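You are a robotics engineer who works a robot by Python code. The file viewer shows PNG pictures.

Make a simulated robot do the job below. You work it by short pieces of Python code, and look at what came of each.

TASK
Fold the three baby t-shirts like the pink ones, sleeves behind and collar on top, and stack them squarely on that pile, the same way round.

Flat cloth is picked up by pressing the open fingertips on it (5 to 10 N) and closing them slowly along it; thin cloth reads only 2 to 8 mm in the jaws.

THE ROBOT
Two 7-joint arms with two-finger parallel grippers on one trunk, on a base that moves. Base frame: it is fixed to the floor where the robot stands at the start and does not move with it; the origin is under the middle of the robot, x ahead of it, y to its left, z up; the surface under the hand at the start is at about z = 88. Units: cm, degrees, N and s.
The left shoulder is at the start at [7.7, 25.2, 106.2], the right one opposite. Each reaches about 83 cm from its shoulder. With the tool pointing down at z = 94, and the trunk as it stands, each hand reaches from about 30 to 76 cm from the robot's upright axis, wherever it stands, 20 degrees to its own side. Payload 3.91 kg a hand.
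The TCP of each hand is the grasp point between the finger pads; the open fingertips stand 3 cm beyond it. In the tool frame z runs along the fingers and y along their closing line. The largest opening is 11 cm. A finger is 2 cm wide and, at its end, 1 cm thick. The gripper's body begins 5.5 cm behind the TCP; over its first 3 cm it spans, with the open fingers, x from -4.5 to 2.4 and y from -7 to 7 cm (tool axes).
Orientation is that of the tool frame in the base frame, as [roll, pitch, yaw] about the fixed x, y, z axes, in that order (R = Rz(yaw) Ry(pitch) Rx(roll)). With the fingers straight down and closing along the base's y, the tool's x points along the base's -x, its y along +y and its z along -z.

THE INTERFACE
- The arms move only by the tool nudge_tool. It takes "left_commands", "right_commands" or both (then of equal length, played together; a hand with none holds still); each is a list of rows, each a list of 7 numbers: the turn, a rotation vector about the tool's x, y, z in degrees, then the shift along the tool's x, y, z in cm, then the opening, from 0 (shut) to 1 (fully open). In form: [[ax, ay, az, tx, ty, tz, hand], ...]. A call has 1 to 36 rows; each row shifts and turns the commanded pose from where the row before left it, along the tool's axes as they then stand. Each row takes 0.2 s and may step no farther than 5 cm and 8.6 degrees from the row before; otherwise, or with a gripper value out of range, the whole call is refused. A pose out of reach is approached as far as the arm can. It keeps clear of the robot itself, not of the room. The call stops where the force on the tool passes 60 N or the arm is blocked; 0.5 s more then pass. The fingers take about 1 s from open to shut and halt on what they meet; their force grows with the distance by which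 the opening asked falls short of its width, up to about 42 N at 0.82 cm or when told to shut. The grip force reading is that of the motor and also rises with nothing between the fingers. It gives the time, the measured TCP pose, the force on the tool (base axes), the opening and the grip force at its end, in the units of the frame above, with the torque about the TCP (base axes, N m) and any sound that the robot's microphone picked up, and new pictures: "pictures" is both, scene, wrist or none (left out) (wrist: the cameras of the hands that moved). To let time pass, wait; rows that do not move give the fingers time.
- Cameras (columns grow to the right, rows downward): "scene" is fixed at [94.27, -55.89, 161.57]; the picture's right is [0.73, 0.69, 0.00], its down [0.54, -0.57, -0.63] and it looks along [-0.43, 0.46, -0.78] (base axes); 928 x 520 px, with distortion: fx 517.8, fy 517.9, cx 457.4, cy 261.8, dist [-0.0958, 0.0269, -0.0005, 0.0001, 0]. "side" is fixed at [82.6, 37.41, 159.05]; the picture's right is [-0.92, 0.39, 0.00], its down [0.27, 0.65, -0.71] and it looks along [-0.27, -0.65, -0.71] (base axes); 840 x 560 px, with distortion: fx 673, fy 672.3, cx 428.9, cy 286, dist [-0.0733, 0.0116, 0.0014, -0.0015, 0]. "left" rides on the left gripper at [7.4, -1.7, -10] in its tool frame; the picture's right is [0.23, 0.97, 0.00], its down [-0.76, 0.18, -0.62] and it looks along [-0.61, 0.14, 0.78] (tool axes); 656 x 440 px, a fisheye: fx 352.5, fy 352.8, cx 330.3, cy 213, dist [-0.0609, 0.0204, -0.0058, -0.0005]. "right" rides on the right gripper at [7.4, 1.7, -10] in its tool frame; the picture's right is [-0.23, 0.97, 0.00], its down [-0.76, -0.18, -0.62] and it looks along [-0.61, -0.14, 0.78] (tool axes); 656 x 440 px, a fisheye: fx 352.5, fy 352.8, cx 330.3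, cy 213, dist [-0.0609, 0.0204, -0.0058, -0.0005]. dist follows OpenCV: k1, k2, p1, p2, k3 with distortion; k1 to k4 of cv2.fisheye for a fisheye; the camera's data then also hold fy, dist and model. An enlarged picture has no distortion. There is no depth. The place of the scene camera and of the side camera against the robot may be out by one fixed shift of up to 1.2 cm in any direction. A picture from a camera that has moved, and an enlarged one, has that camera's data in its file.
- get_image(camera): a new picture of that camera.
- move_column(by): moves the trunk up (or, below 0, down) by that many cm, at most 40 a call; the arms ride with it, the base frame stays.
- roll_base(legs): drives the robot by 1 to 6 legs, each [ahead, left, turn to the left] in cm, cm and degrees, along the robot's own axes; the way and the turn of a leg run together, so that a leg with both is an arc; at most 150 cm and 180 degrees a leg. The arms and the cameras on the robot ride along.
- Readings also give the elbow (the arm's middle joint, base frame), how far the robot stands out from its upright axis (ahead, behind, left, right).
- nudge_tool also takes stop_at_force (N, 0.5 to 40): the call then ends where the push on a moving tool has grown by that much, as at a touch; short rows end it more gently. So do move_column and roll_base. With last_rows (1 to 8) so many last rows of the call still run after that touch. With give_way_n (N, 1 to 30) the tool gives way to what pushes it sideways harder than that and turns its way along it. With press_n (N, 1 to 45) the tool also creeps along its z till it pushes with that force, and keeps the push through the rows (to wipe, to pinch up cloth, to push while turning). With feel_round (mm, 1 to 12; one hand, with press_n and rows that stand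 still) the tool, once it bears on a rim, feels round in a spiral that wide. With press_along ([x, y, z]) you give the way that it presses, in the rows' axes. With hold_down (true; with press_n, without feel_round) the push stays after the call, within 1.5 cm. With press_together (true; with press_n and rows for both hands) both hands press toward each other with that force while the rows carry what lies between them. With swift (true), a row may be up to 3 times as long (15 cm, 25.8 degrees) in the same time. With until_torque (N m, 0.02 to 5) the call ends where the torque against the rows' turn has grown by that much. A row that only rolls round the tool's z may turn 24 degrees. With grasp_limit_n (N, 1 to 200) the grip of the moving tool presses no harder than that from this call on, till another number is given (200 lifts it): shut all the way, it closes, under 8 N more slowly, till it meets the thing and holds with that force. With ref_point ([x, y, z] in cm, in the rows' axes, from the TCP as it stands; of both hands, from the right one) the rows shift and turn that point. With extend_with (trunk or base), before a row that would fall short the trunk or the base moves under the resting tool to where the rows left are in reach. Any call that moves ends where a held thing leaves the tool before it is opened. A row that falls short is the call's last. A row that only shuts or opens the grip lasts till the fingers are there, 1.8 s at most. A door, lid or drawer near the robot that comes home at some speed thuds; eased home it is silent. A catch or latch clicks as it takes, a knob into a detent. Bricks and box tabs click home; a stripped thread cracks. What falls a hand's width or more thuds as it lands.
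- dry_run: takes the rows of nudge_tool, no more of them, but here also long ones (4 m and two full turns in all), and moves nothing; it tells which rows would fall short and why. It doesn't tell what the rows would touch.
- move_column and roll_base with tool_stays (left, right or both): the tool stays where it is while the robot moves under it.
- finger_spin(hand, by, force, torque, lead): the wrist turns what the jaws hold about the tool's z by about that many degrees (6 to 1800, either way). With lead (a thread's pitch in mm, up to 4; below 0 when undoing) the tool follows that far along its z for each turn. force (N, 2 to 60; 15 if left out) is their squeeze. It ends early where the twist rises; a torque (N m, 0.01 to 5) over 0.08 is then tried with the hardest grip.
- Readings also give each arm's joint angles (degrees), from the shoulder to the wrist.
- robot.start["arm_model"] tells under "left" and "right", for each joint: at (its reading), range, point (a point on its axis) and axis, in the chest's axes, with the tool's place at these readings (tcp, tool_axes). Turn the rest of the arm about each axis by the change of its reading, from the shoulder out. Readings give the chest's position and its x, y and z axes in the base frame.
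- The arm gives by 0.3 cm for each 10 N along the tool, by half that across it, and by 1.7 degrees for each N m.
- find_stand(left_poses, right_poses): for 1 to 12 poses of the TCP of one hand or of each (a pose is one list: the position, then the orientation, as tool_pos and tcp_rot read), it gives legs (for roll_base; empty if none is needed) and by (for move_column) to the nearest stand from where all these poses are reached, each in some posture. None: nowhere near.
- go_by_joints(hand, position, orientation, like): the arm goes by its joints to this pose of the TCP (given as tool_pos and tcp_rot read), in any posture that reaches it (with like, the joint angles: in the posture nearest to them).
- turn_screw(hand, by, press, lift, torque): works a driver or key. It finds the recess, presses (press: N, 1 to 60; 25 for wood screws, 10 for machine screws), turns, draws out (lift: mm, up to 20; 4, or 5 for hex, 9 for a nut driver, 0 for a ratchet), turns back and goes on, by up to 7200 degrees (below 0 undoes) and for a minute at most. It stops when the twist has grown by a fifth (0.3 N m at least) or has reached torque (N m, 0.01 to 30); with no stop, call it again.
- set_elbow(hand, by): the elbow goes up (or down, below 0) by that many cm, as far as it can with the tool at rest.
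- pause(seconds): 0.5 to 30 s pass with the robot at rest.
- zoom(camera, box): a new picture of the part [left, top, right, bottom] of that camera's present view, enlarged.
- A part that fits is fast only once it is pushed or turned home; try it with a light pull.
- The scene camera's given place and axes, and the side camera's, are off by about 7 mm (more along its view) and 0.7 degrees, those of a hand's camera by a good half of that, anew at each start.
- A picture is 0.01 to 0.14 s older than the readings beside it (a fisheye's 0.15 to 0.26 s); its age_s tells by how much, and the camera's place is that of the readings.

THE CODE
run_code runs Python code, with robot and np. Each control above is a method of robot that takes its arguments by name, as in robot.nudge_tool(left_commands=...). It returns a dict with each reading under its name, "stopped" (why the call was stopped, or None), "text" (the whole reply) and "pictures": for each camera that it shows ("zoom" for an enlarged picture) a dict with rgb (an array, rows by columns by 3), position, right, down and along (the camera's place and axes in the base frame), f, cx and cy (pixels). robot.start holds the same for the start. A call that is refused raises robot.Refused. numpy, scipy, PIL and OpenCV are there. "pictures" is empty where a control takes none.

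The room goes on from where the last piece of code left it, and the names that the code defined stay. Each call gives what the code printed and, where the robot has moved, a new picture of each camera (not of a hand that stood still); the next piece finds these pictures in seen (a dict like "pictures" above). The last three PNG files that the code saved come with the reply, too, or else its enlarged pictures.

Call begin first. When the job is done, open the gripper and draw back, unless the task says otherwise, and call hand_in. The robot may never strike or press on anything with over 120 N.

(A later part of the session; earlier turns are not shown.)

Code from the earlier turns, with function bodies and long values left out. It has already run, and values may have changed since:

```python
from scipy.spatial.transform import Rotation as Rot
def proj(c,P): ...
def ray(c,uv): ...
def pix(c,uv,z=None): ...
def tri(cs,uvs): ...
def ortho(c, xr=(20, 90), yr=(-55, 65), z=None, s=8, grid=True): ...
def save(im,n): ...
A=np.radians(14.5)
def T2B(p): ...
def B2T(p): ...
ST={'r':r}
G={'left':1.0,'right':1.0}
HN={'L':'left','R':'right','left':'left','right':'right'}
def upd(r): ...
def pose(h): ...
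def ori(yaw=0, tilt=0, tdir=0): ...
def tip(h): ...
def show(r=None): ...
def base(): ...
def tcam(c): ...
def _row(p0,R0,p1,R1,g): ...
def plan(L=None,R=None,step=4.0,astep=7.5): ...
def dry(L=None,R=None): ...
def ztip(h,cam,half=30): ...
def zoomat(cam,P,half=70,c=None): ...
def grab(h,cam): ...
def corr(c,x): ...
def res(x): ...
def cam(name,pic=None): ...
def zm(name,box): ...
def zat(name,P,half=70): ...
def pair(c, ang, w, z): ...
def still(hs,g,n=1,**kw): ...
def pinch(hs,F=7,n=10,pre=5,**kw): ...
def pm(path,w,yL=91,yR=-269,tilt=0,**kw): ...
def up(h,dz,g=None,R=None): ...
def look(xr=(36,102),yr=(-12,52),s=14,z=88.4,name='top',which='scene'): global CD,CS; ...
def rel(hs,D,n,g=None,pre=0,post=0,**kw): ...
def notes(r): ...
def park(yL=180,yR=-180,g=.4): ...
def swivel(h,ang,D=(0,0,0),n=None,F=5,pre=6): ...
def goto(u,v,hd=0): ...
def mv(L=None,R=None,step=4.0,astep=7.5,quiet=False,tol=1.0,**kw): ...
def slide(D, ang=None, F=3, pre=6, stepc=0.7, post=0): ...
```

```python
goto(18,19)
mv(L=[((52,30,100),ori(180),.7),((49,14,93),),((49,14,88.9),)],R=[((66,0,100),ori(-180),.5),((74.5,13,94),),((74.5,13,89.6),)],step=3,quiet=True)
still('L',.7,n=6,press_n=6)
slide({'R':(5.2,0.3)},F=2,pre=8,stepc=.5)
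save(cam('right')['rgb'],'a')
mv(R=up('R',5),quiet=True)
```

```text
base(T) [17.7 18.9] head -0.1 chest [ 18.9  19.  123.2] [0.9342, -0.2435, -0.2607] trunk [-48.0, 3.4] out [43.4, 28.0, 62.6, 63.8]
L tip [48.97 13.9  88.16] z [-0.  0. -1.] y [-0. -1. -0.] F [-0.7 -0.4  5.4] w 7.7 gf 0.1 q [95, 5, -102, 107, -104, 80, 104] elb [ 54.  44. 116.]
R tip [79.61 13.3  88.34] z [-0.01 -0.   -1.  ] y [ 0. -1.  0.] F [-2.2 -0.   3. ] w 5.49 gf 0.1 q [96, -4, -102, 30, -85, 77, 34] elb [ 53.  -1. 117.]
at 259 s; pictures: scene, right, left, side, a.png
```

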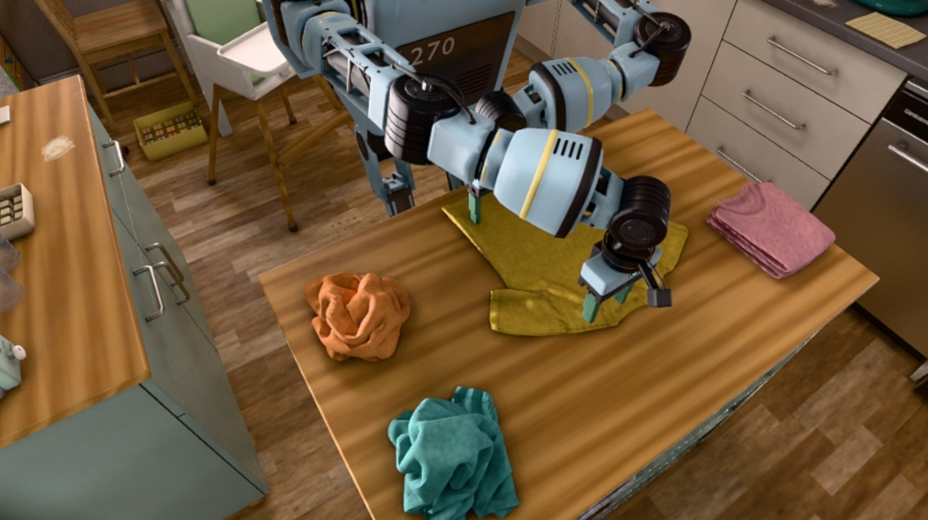

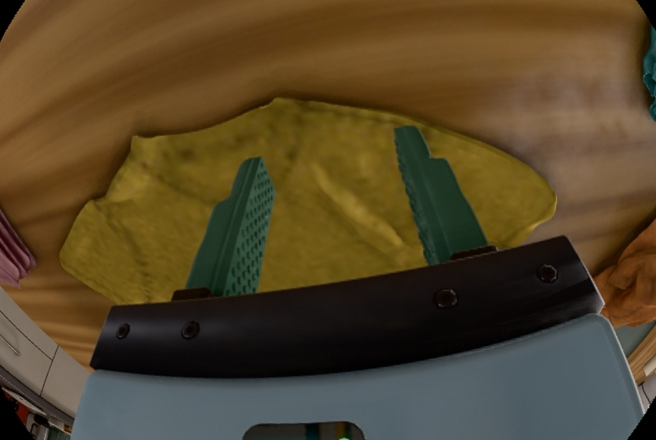

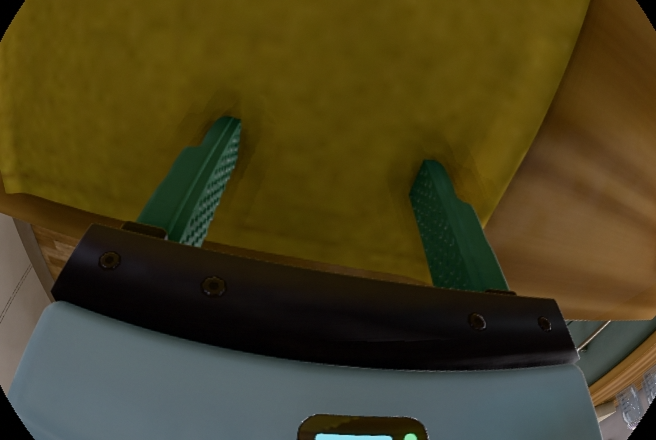

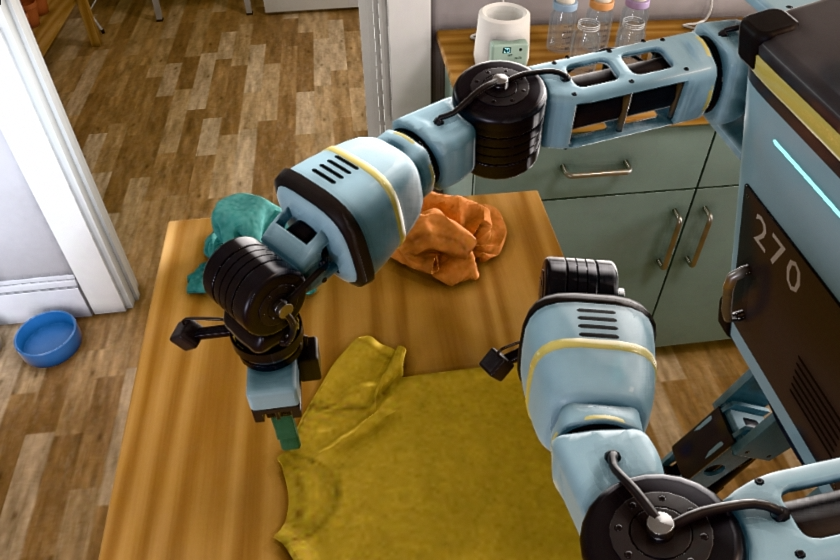

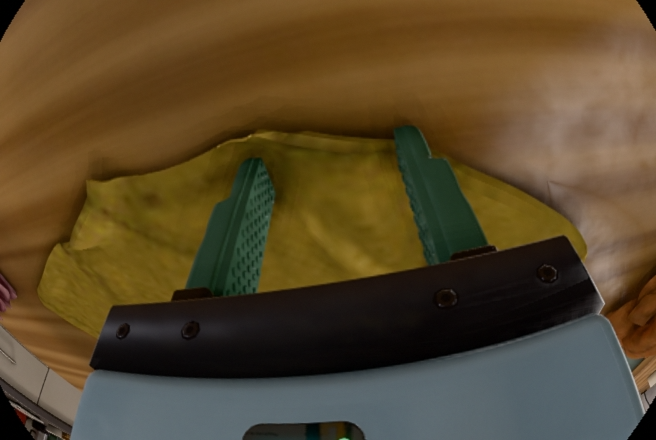

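```python
mv(R=((70,0,102),),quiet=True); mv(L=up('L',7),quiet=True); park(180,-180); look();
save(zat('scene',(72,20,89),140)['rgb'],'a')
```

```text
at 264 s; pictures: scene, right, left, side, top.png, a.png
```

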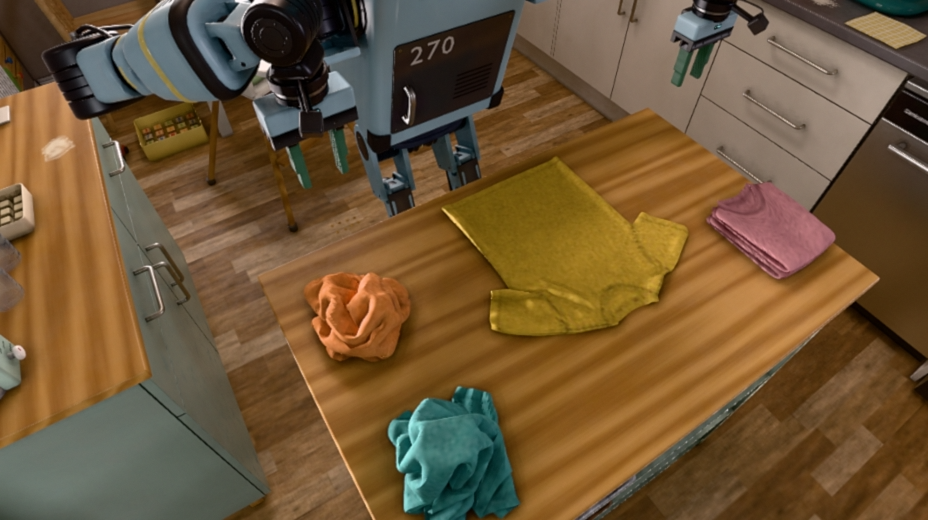

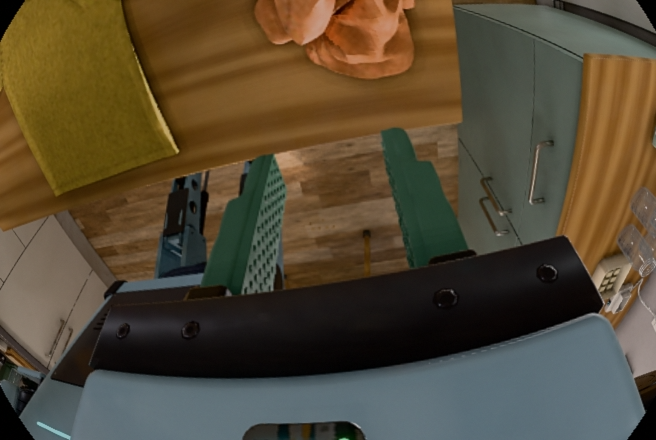

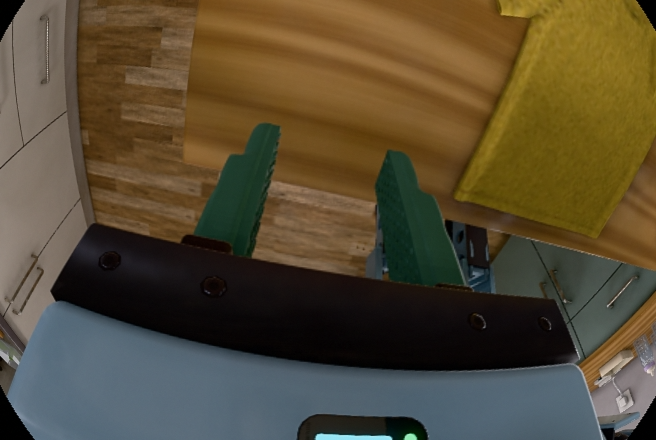

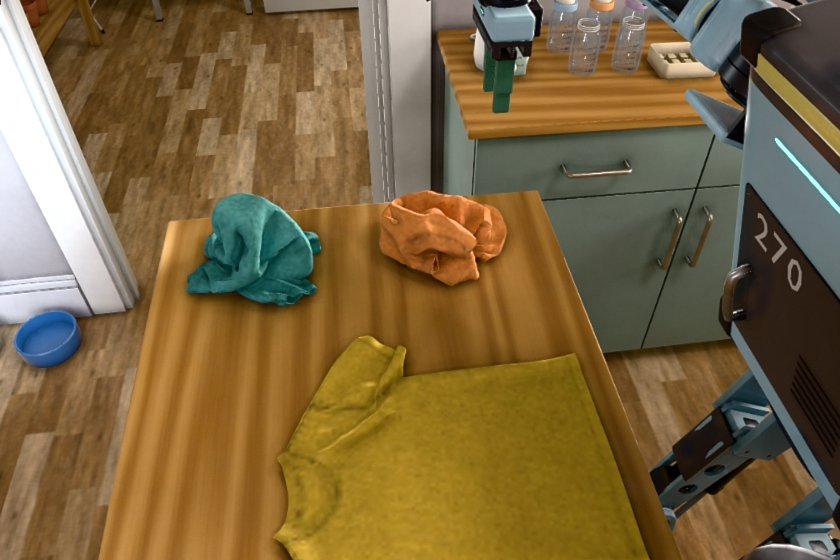

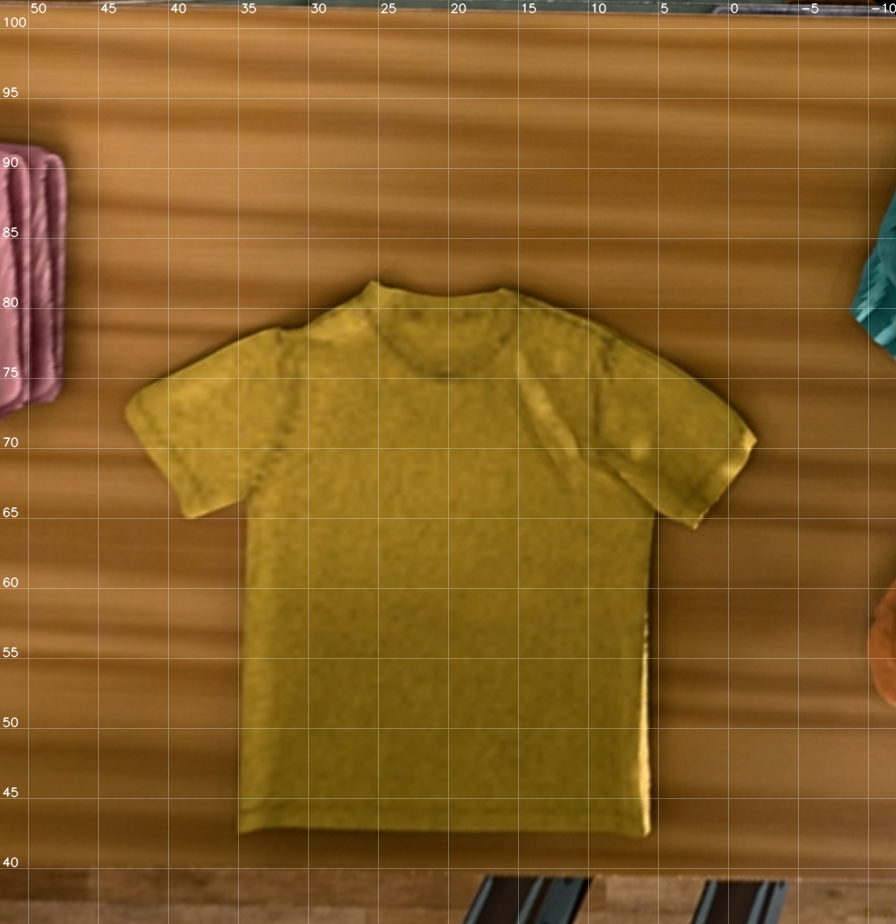

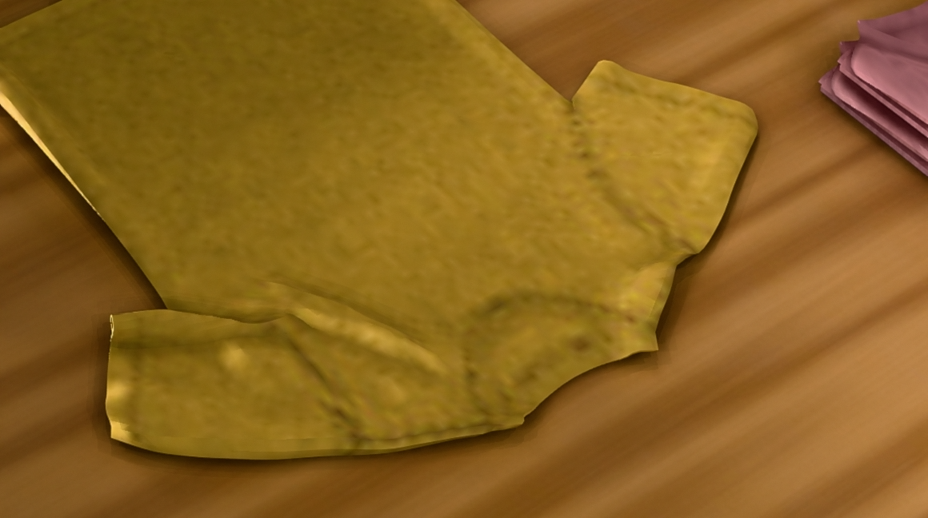

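```python
def pinch2(D,F=7,n=9,pre=6):
    # D: {hand: shift while closing}
    rows={}
    for hh,d in D.items():
        h=HN[hh]; s=pose(h)[1].T@np.array([*d,0.])/n
        rows[h+'_commands']=[[0,0,0,0,0,0,float(G[h])]]*pre+[[0,0,0,*map(float,s),float(G[h]*(1-(i+1)/n))] for i in range(n)]+[[0,0,0,0,0,0,0.]]*4
        G[h]=0.
    r=upd(robot.nudge_tool(**rows,press_n=F)); notes(r); show(r); return r
goto(15,6,20)
mv(L=[((48,22,100),ori(180),.24),((44.8,7.2,94),),((44.8,7.2,89.1),)],R=[((66,-6,104),ori(-180),.24),((70.2,-0.1,94),),((70.2,-0.1,89.2),)],step=3)
save(np.hstack([cam('left')['rgb'],cam('right')['rgb']]),'a')
pinch2({'L':(0,1.2),'R':(0,1.2)})
```

```text
base(T) [15.4  6.1] head 20.0 chest [ 16.2   6.2 123.2] [0.9615, 0.0943, -0.2579] trunk [-48.1, 3.3] out [47.9, 28.0, 62.5, 63.8]
L tip [44.84  7.1  89.25] z [-0.  0. -1.] y [-0. -1. -0.] F [-0.2  0.3 -0.3] w 2.61 gf 0.0 q [96, -3, -101, 105, -103, 83, 90] elb [ 42.  37. 115.]
R tip [70.11 -0.19 89.22] z [ 0.  0. -1.] y [ 0. -1. -0.] F [ 0.6 -0.6  0.3] w 2.64 gf 0.0 q [103, 44, -103, 96, -94, 74, 73] elb [ 58. -27. 120.]
L tip [44.76  8.1  88.24] z [-0.   -0.01 -1.  ] y [-0.   -1.    0.01] F [ 0.3 -1.1  6. ] w 0.17 gf 41.8 q [95, -1, -102, 106, -104, 82, 89] elb [ 42.  39. 115.]
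R tip [70.39  0.99 88.31] z [ 0.01  0.   -1.  ] y [ 0. -1. -0.] F [-1.  -1.8  9.5] w 0.24 gf 41.6 q [102, 42, -103, 94, -96, 74, 74] elb [ 59. -26. 119.]
at 276 s; pictures: scene, right, left, side, a.png
```

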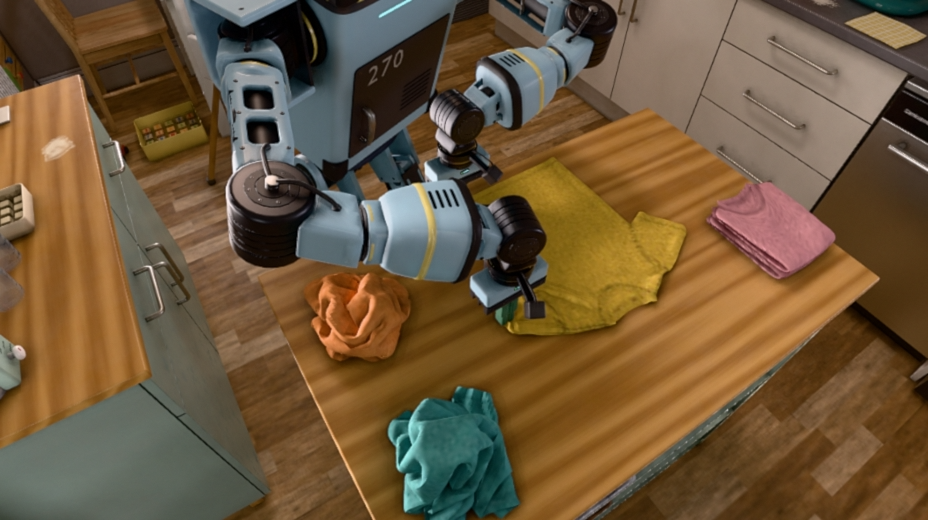

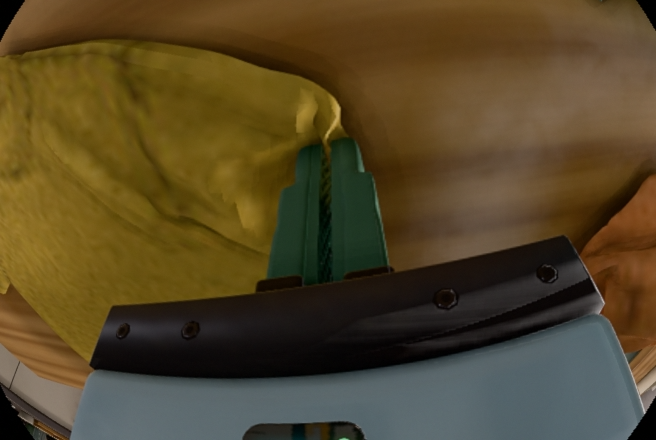

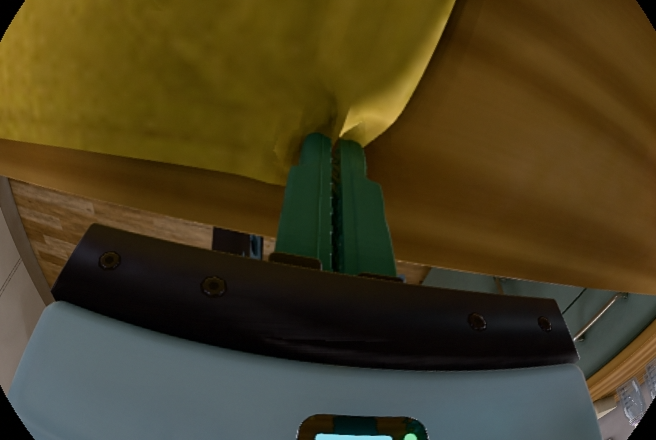

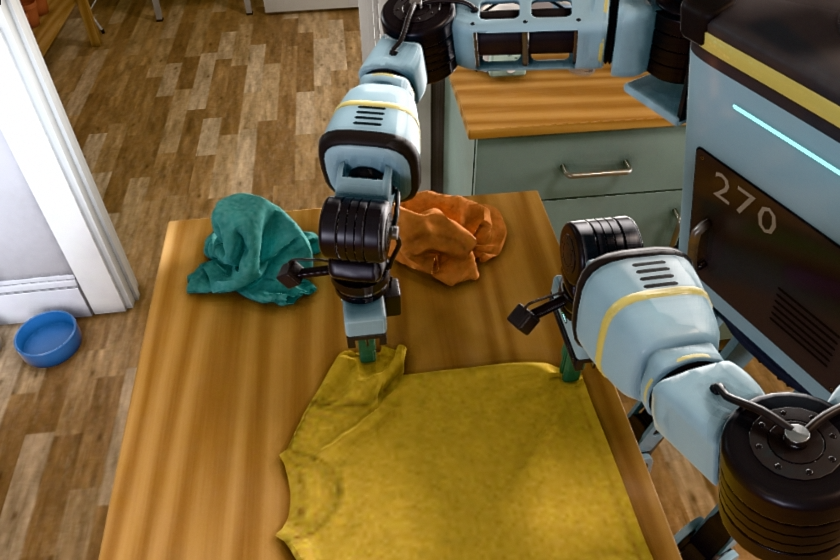

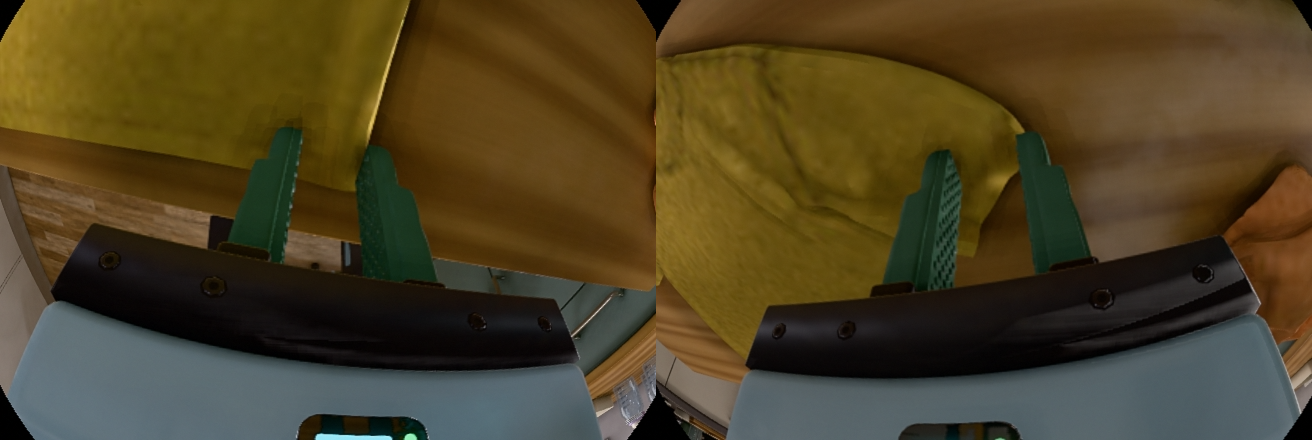

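```python
def arc(p0,p1,h,n=12):
    p0=np.array(p0,float);p1=np.array(p1,float);o=[]
    for k in range(1,n+1):
        th=np.pi*k/n; s=(1-np.cos(th))/2; p=p0+(p1-p0)*s; p[2]+=h*np.sin(th); o.append((p,))
    return o
aL=arc(tip('L'),(44.8,15.6,89.8),3.2); aR=arc(tip('R'),(70.3,22.8,89.9),8.5)
mv(aL[:6],aR[:6],step=1.6,quiet=True)
save(cam('side')['rgb'],'a')
mv(aL[6:],aR[6:],step=1.6)
```

```text
L tip [44.63 15.7  89.78] z [-0. -0. -1.] y [-0. -1.  0.] F [-0.4  0.1  0. ] w 0.17 gf 42.3 q [97, 12, -100, 115, -103, 82, 85] elb [ 39.  46. 116.]
R tip [70.3  22.91 89.97] z [ 0.01  0.   -1.  ] y [ 0. -1. -0.] F [-0.4  0.8  0.2] w 0.24 gf 41.8 q [100, 5, -99, 57, -90, 78, 72] elb [ 58.  -5. 118.]
at 283 s; pictures: scene, right, left, side, a.png
```

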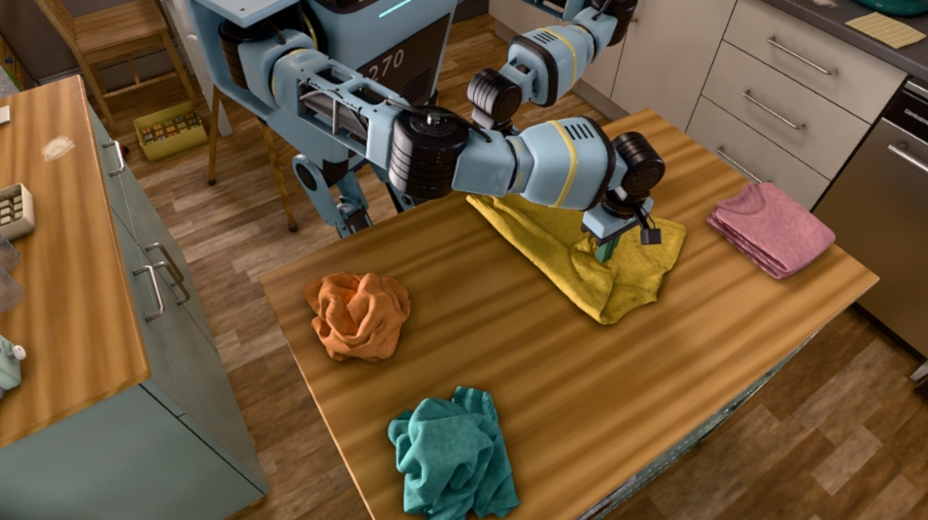

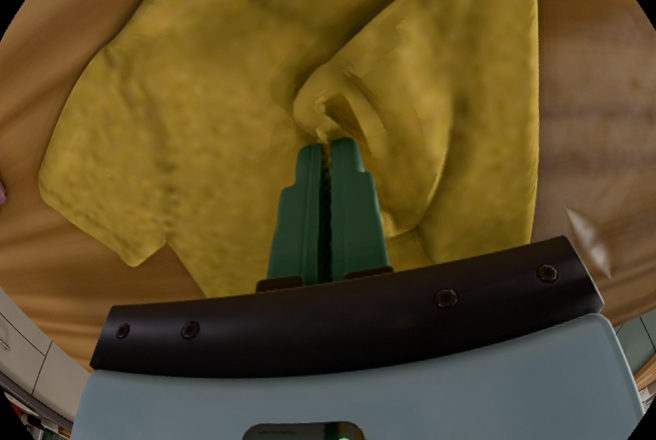

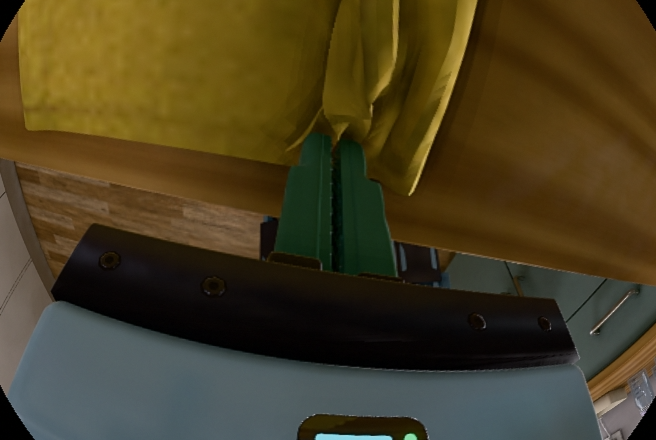

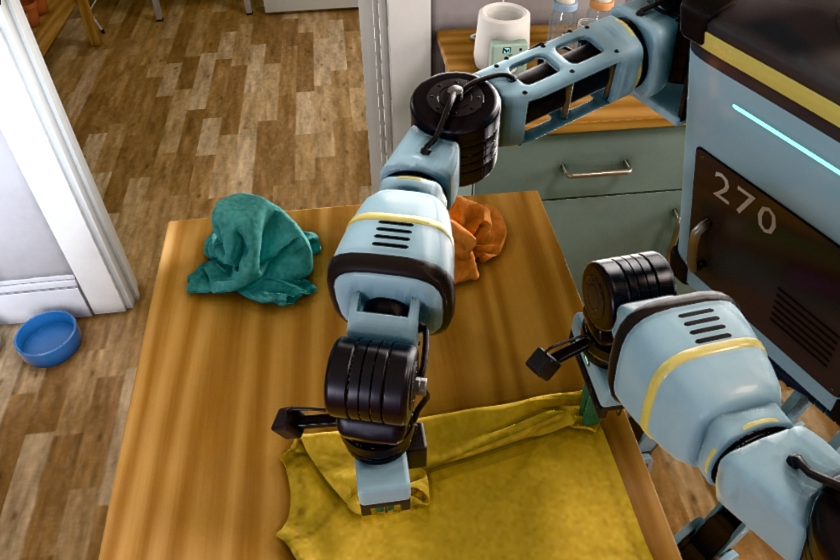

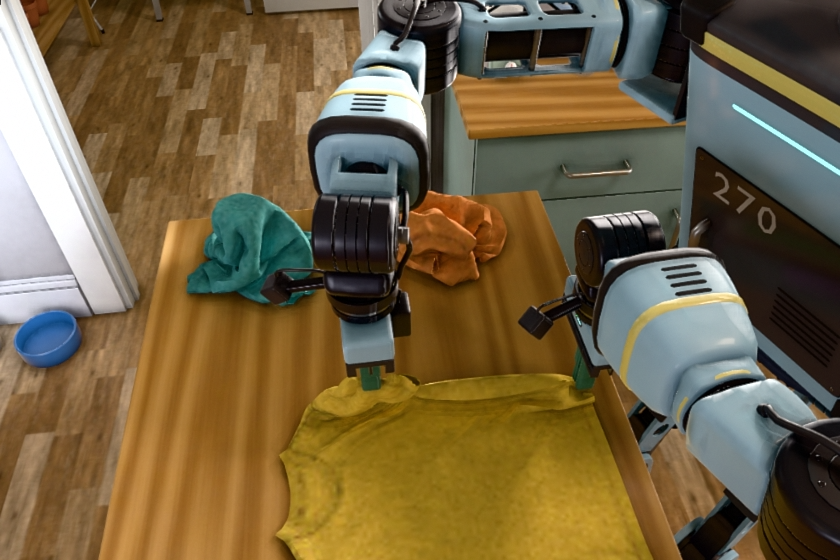

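```python
rel('LR',[(0,.5,0),(0,.5,0)],4,g=.3,post=2)
save(np.hstack([cam('left')['rgb'],cam('right')['rgb']]),'a')
rel('LR',[(0,1,-.5),(0,1,-.5)],3)
rel('LR',[(0,5,0),(0,5,0)],8)
mv(up('L',6),up('R',6),quiet=True)
def park(yL=180,yR=-180,g=.4):
    x,y,h=ST['r']['robot x, y, heading']; b=B2T([x,y,0]); h=h+np.degrees(A); Rb=Rot.from_euler('z',h,degrees=True).as_matrix()
    tl,tr=Rb.T@(tip('L')-b),Rb.T@(tip('R')-b)
    mv(L=(b+Rb@[max(tl[0],36),max(tl[1],12),max(tl[2],102)],None,g),R=(b+Rb@[min(max(tr[0],36),52),min(tr[1],-12),max(tr[2],104)],None,g),quiet=True,tol=3)
    mv(L=(b+Rb@[38,34,108],ori(yL+h)),R=(b+Rb@[33,-36,114],ori(yR+h)),quiet=True,tol=3)
park(); look(); save(zat('scene',(62,17,89),150)['rgb'],'b')
```

```text
L tip [44.72 16.17 89.74] z [-0. -0. -1.] y [-0. -1.  0.] F [ 0.2  1.  -0.3] w 3.29 gf 0.0 q [98, 13, -101, 116, -103, 82, 84] elb [ 39.  46. 116.]
R tip [70.29 23.26 89.91] z [ 0.01  0.   -1.  ] y [ 0. -1. -0.] F [-0.3 -0.8 -0.2] w 3.29 gf 0.1 q [100, 4, -99, 55, -90, 78, 72] elb [ 58.  -4. 118.]
L tip [44.6  17.22 89.27] z [-0. -0. -1.] y [-0. -1.  0.] F [ 0.4 -0.7  0.5] w 3.29 gf 0.1 q [97, 14, -101, 116, -104, 82, 84] elb [ 39.  47. 116.]
R tip [70.24 24.2  89.4 ] z [ 0.01  0.   -1.  ] y [ 0. -1. -0.] F [ 0.4 -0.2  0.4] w 3.27 gf 0.1 q [99, 2, -99, 52, -90, 78, 71] elb [ 57.  -3. 118.]
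L tip [44.69 22.09 89.19] z [-0. -0. -1.] y [-0. -1.  0.] F [ 0.1 -0.2  0.2] w 3.29 gf 0.2 q [99, 23, -102, 119, -104, 80, 78] elb [ 36.  51. 117.]
R tip [70.2  29.31 89.55] z [ 0.01  0.   -1.  ] y [ 0. -1. -0.] F [-0.4 -0.   0.3] w 3.26 gf 0.0 q [97, -14, -98, 25, -89, 80, 60] elb [ 53.   5. 117.]
at 292 s; pictures: scene, right, left, side, a.png, top.png, b.png
```

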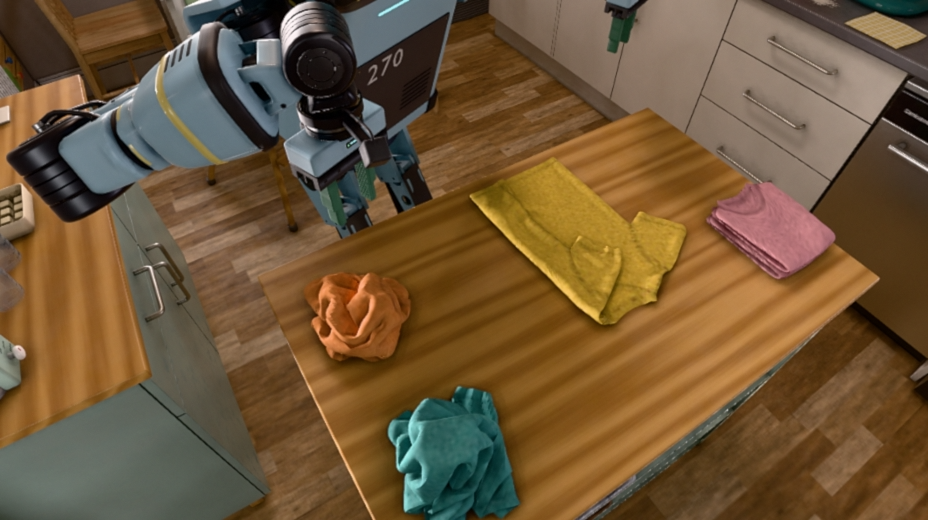

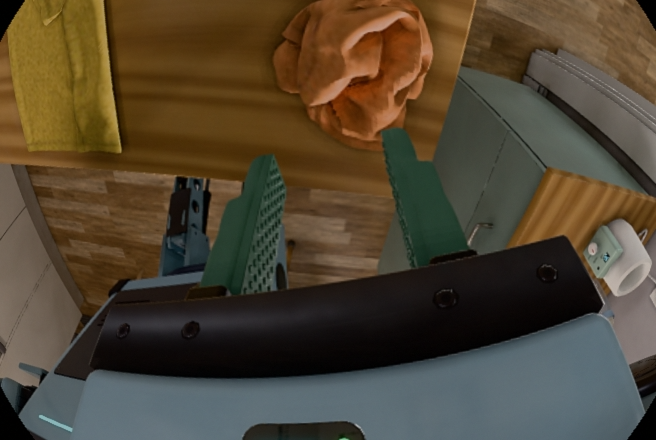

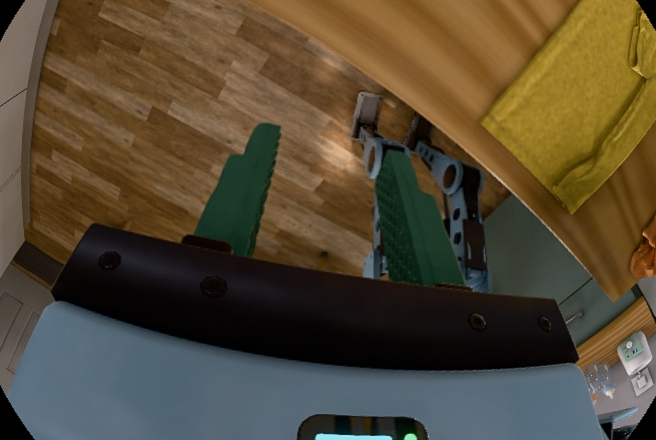

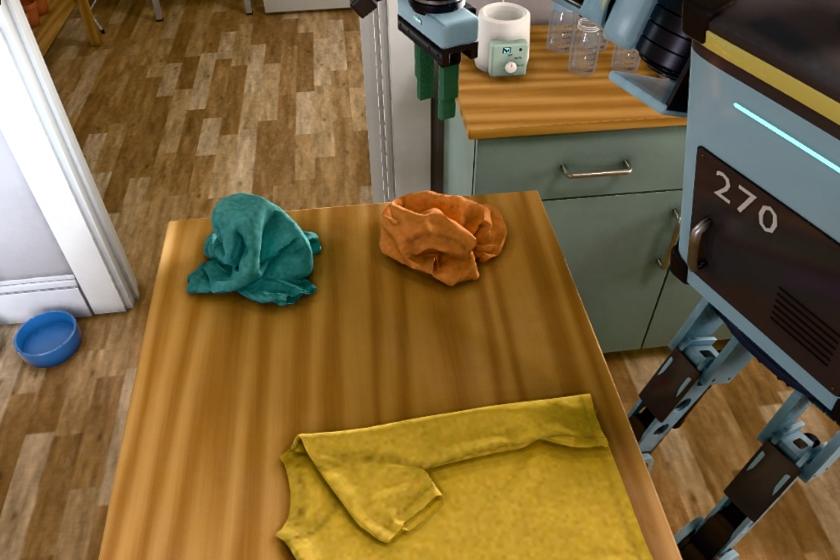

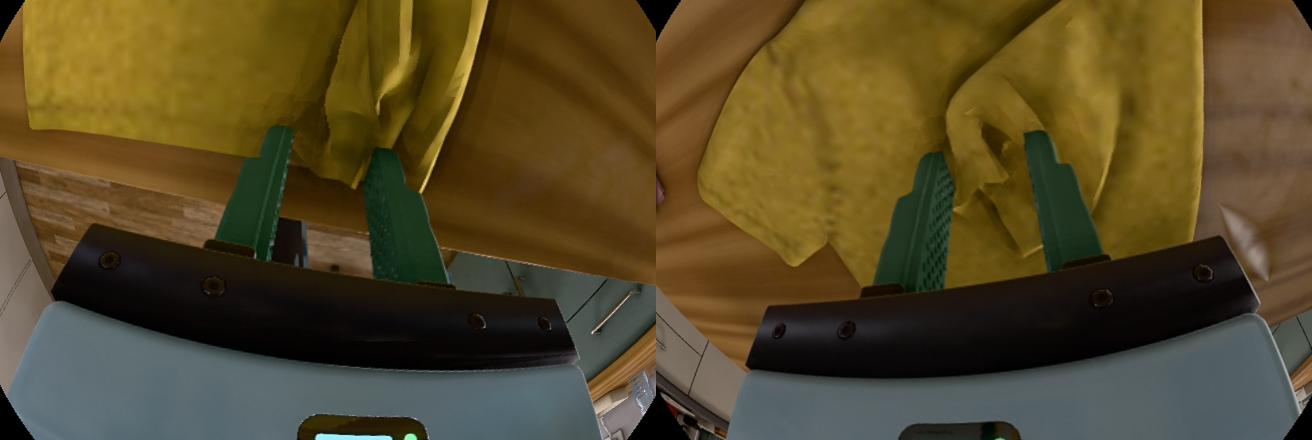

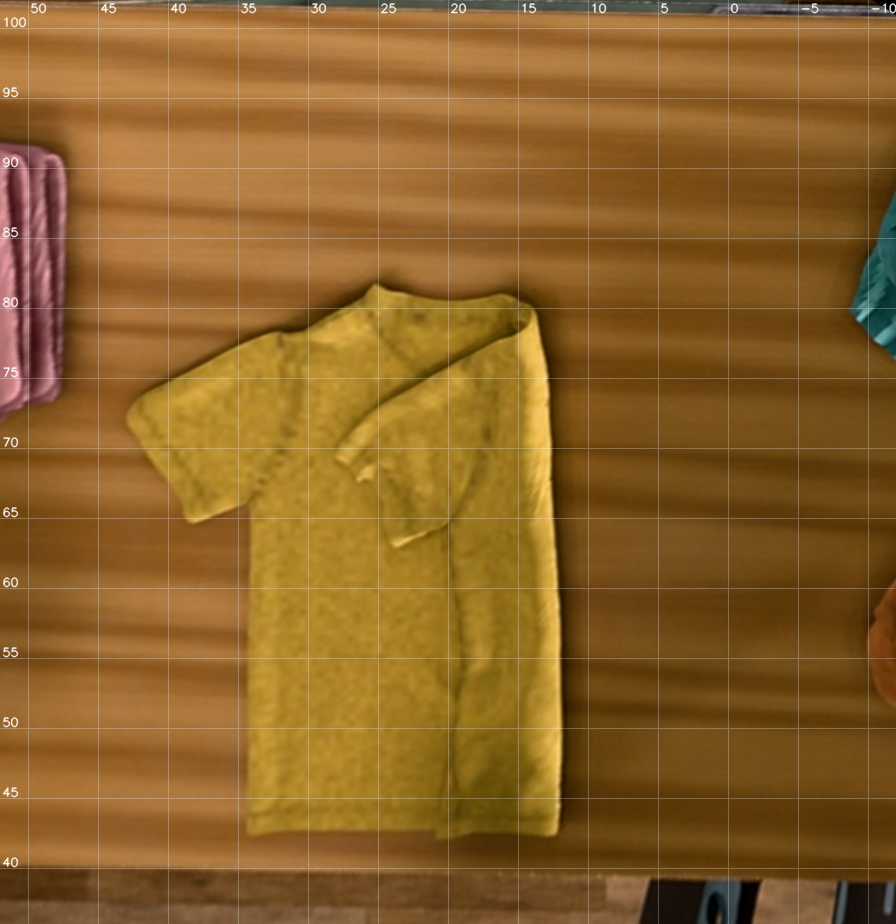

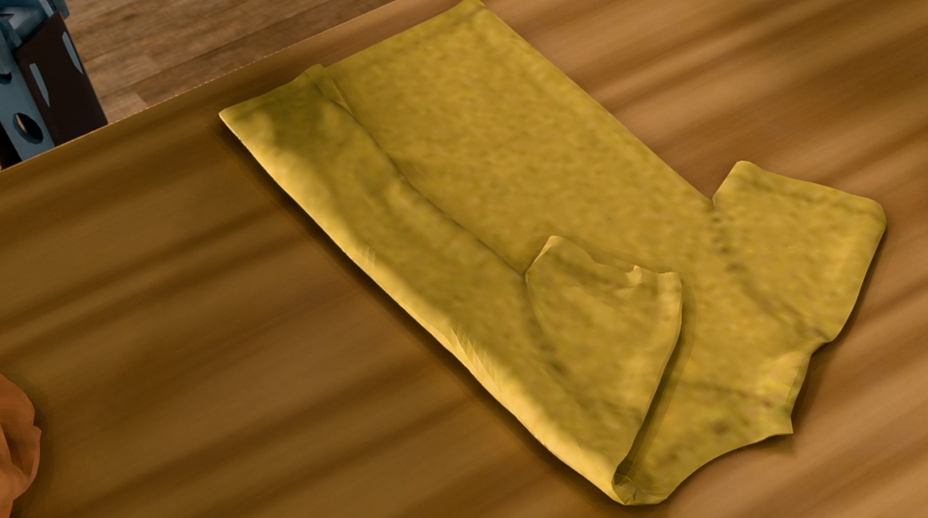

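```python
goto(15,34.6,-20)
mv(L=[((66,46,104),ori(180),.24),((72.0,41.0,94),),((72.0,41.0,89.2),)],R=[((48,19,100),ori(-180),.24),((44.8,32.8,94),),((44.8,32.8,89.1),)],step=3)
save(np.hstack([cam('left')['rgb'],cam('right')['rgb']]),'a')
pinch2({'L':(0,-1.2),'R':(0,-1.2)})
```

```text
base(T) [14.9 34.4] head -20.1 chest [ 16.2  34.1 122.6] [0.7931, -0.5416, -0.2788] trunk [-47.5, 3.9] out [48.2, 28.0, 62.6, 63.9]
L tip [72.1  41.01 89.27] z [ 0. -0. -1.] y [-0. -1.  0.] F [ 0.2 -0.  -0.1] w 2.63 gf 0.0 q [98, 43, -96, 90, -97, 78, 68] elb [ 58.  68. 118.]
R tip [44.66 32.78 89.13] z [-0. -0. -1.] y [ 0. -1.  0.] F [0.3 0.2 0. ] w 2.6 gf 0.1 q [100, -3, -104, 105, -100, 79, 90] elb [ 42.   3. 117.]
L tip [72.11 39.88 88.29] z [ 0.01  0.   -1.  ] y [ 0. -1. -0.] F [0.4 1.3 6.4] w 0.13 gf 25.5 q [96, 41, -96, 89, -98, 78, 69] elb [ 58.  66. 117.]
R tip [44.73 31.86 88.19] z [ 0.  0. -1.] y [ 0. -1. -0.] F [0.  1.1 7.7] w 0.18 gf 41.7 q [99, -1, -105, 106, -102, 78, 90] elb [ 41.   2. 117.]
at 306 s; pictures: scene, right, left, side, a.png
```

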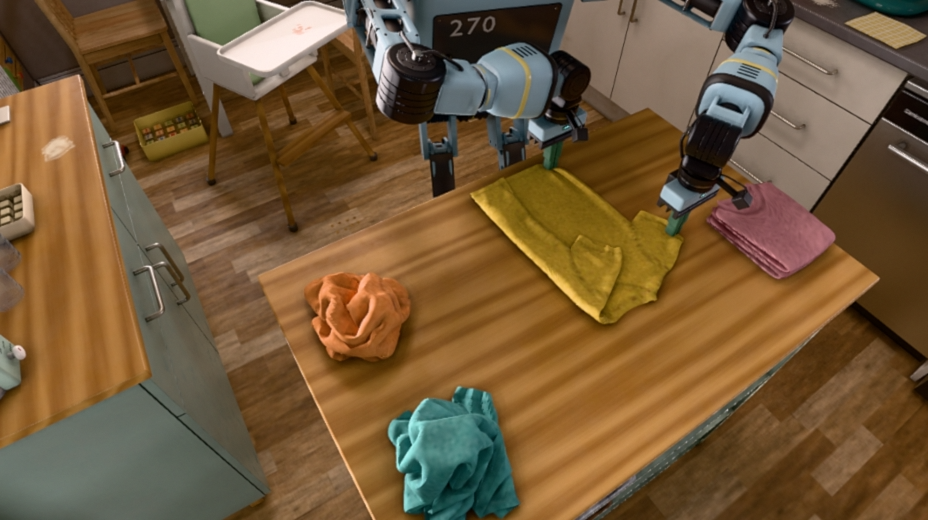

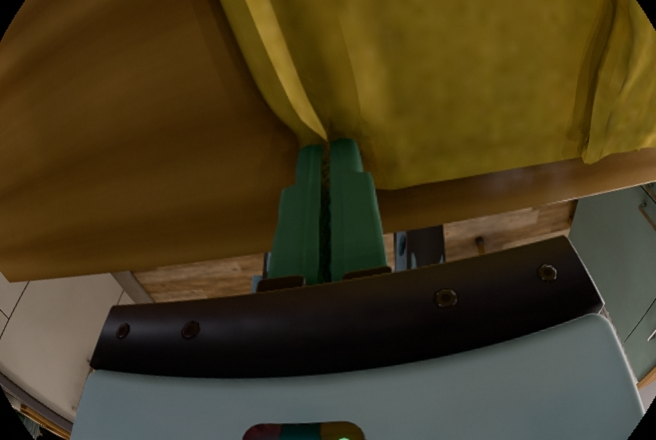

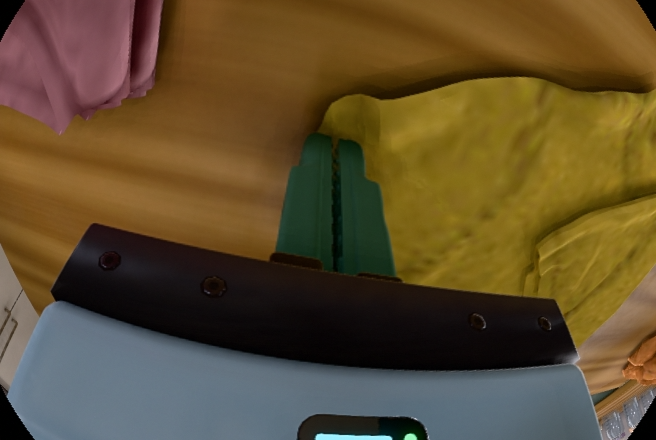

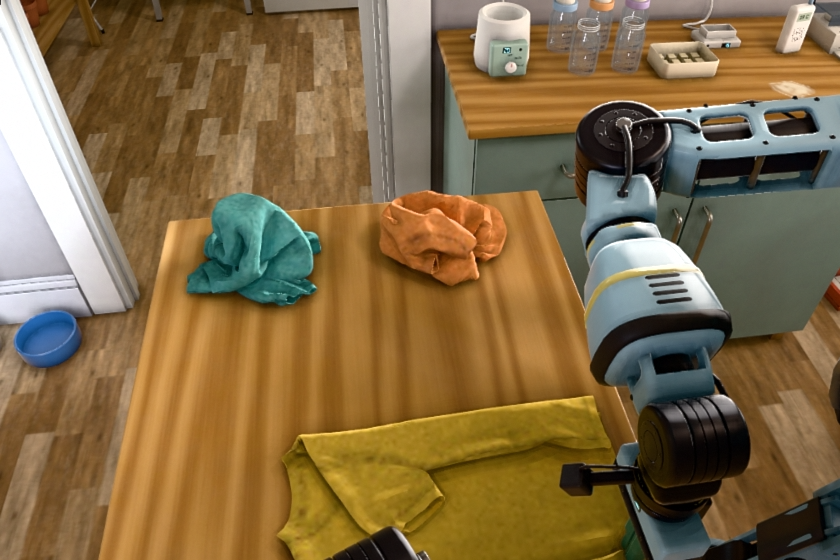

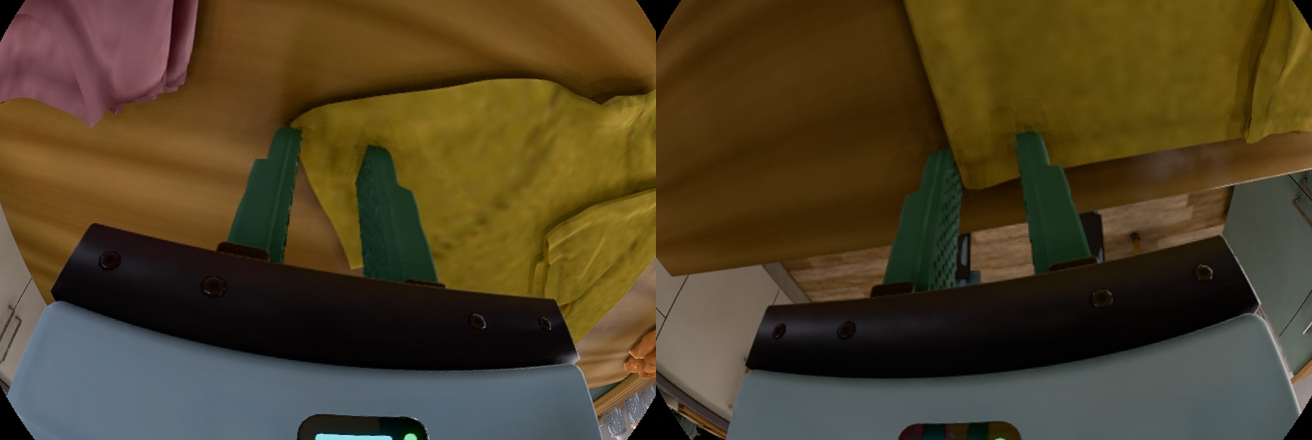

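```python
aR=arc(tip('R'),(44.8,25.3,89.8),3.0); aL=arc(tip('L'),(72.0,18.0,90.5),8.5)
mv(aL,aR,step=1.6)
save(cam('scene')['rgb'],'a')
rel('LR',[(0,-.5,0),(0,-.5,0)],4,g=.3,post=2)
rel('LR',[(0,-1,-.5),(0,-1,-.5)],3)
rel('LR',[(0,-4.5,0),(0,-5,0.1)],8)
mv(up('L',6),up('R',6),quiet=True)
park(); look(); save(zat('scene',(62,20,89),150)['rgb'],'b')
```

```text
L tip [71.86 17.85 90.17] z [ 0.  0. -1.] y [ 0. -1. -0.] F [ 0.8 -1.4  0. ] w 0.1 gf 25.5 q [97, 3, -93, 49, -95, 82, 67] elb [ 57.  44. 117.]
R tip [44.78 25.19 89.72] z [ 0. -0. -1.] y [-0. -1. -0.] F [0.5 0.4 0. ] w 0.18 gf 41.7 q [101, 11, -104, 114, -101, 79, 86] elb [ 39.  -5. 118.]
L tip [72.03 17.44 90.17] z [ 0.  0. -1.] y [ 0. -1. -0.] F [0.3 0.8 1. ] w 3.27 gf 0.0 q [97, 2, -93, 48, -95, 82, 67] elb [ 57.  44. 117.]
R tip [44.58 24.61 89.67] z [ 0.  0. -1.] y [-0. -1. -0.] F [-0.1  0.2  0.4] w 3.33 gf 0.1 q [101, 11, -104, 115, -101, 79, 85] elb [ 40.  -5. 118.]
L tip [71.92 16.61 89.64] z [ 0.  0. -1.] y [ 0. -1. -0.] F [-0.   0.4  0.5] w 3.27 gf 0.0 q [97, -1, -93, 44, -95, 81, 65] elb [ 56.  43. 116.]
R tip [44.61 23.61 89.08] z [ 0.  0. -1.] y [-0. -1. -0.] F [ 0.  -0.5  1.3] w 3.33 gf 0.0 q [101, 13, -105, 115, -102, 78, 84] elb [ 39.  -6. 118.]
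  >> left hand out of reach, approached as far as the arm can: row 8 (row 8: the arm is stretched; short by 0.7 cm and 0.0 degrees)
L tip [71.68 12.68 89.62] z [ 0. -0. -1.] y [ 0. -1.  0.] F [ 0.1 -1.   0. ] w 3.27 gf 0.2 q [101, -17, -119, 18, -66, 77, 53] elb [ 51.  35. 117.]
R tip [44.89 18.64 89.36] z [ 0. -0. -1.] y [-0. -1. -0.] F [ 0.5  0.1 -0.3] w 3.33 gf 0.1 q [102, 21, -106, 119, -102, 76, 79] elb [ 36. -10. 119.]
at 321 s; pictures: scene, right, left, side, a.png, top.png, b.png
```

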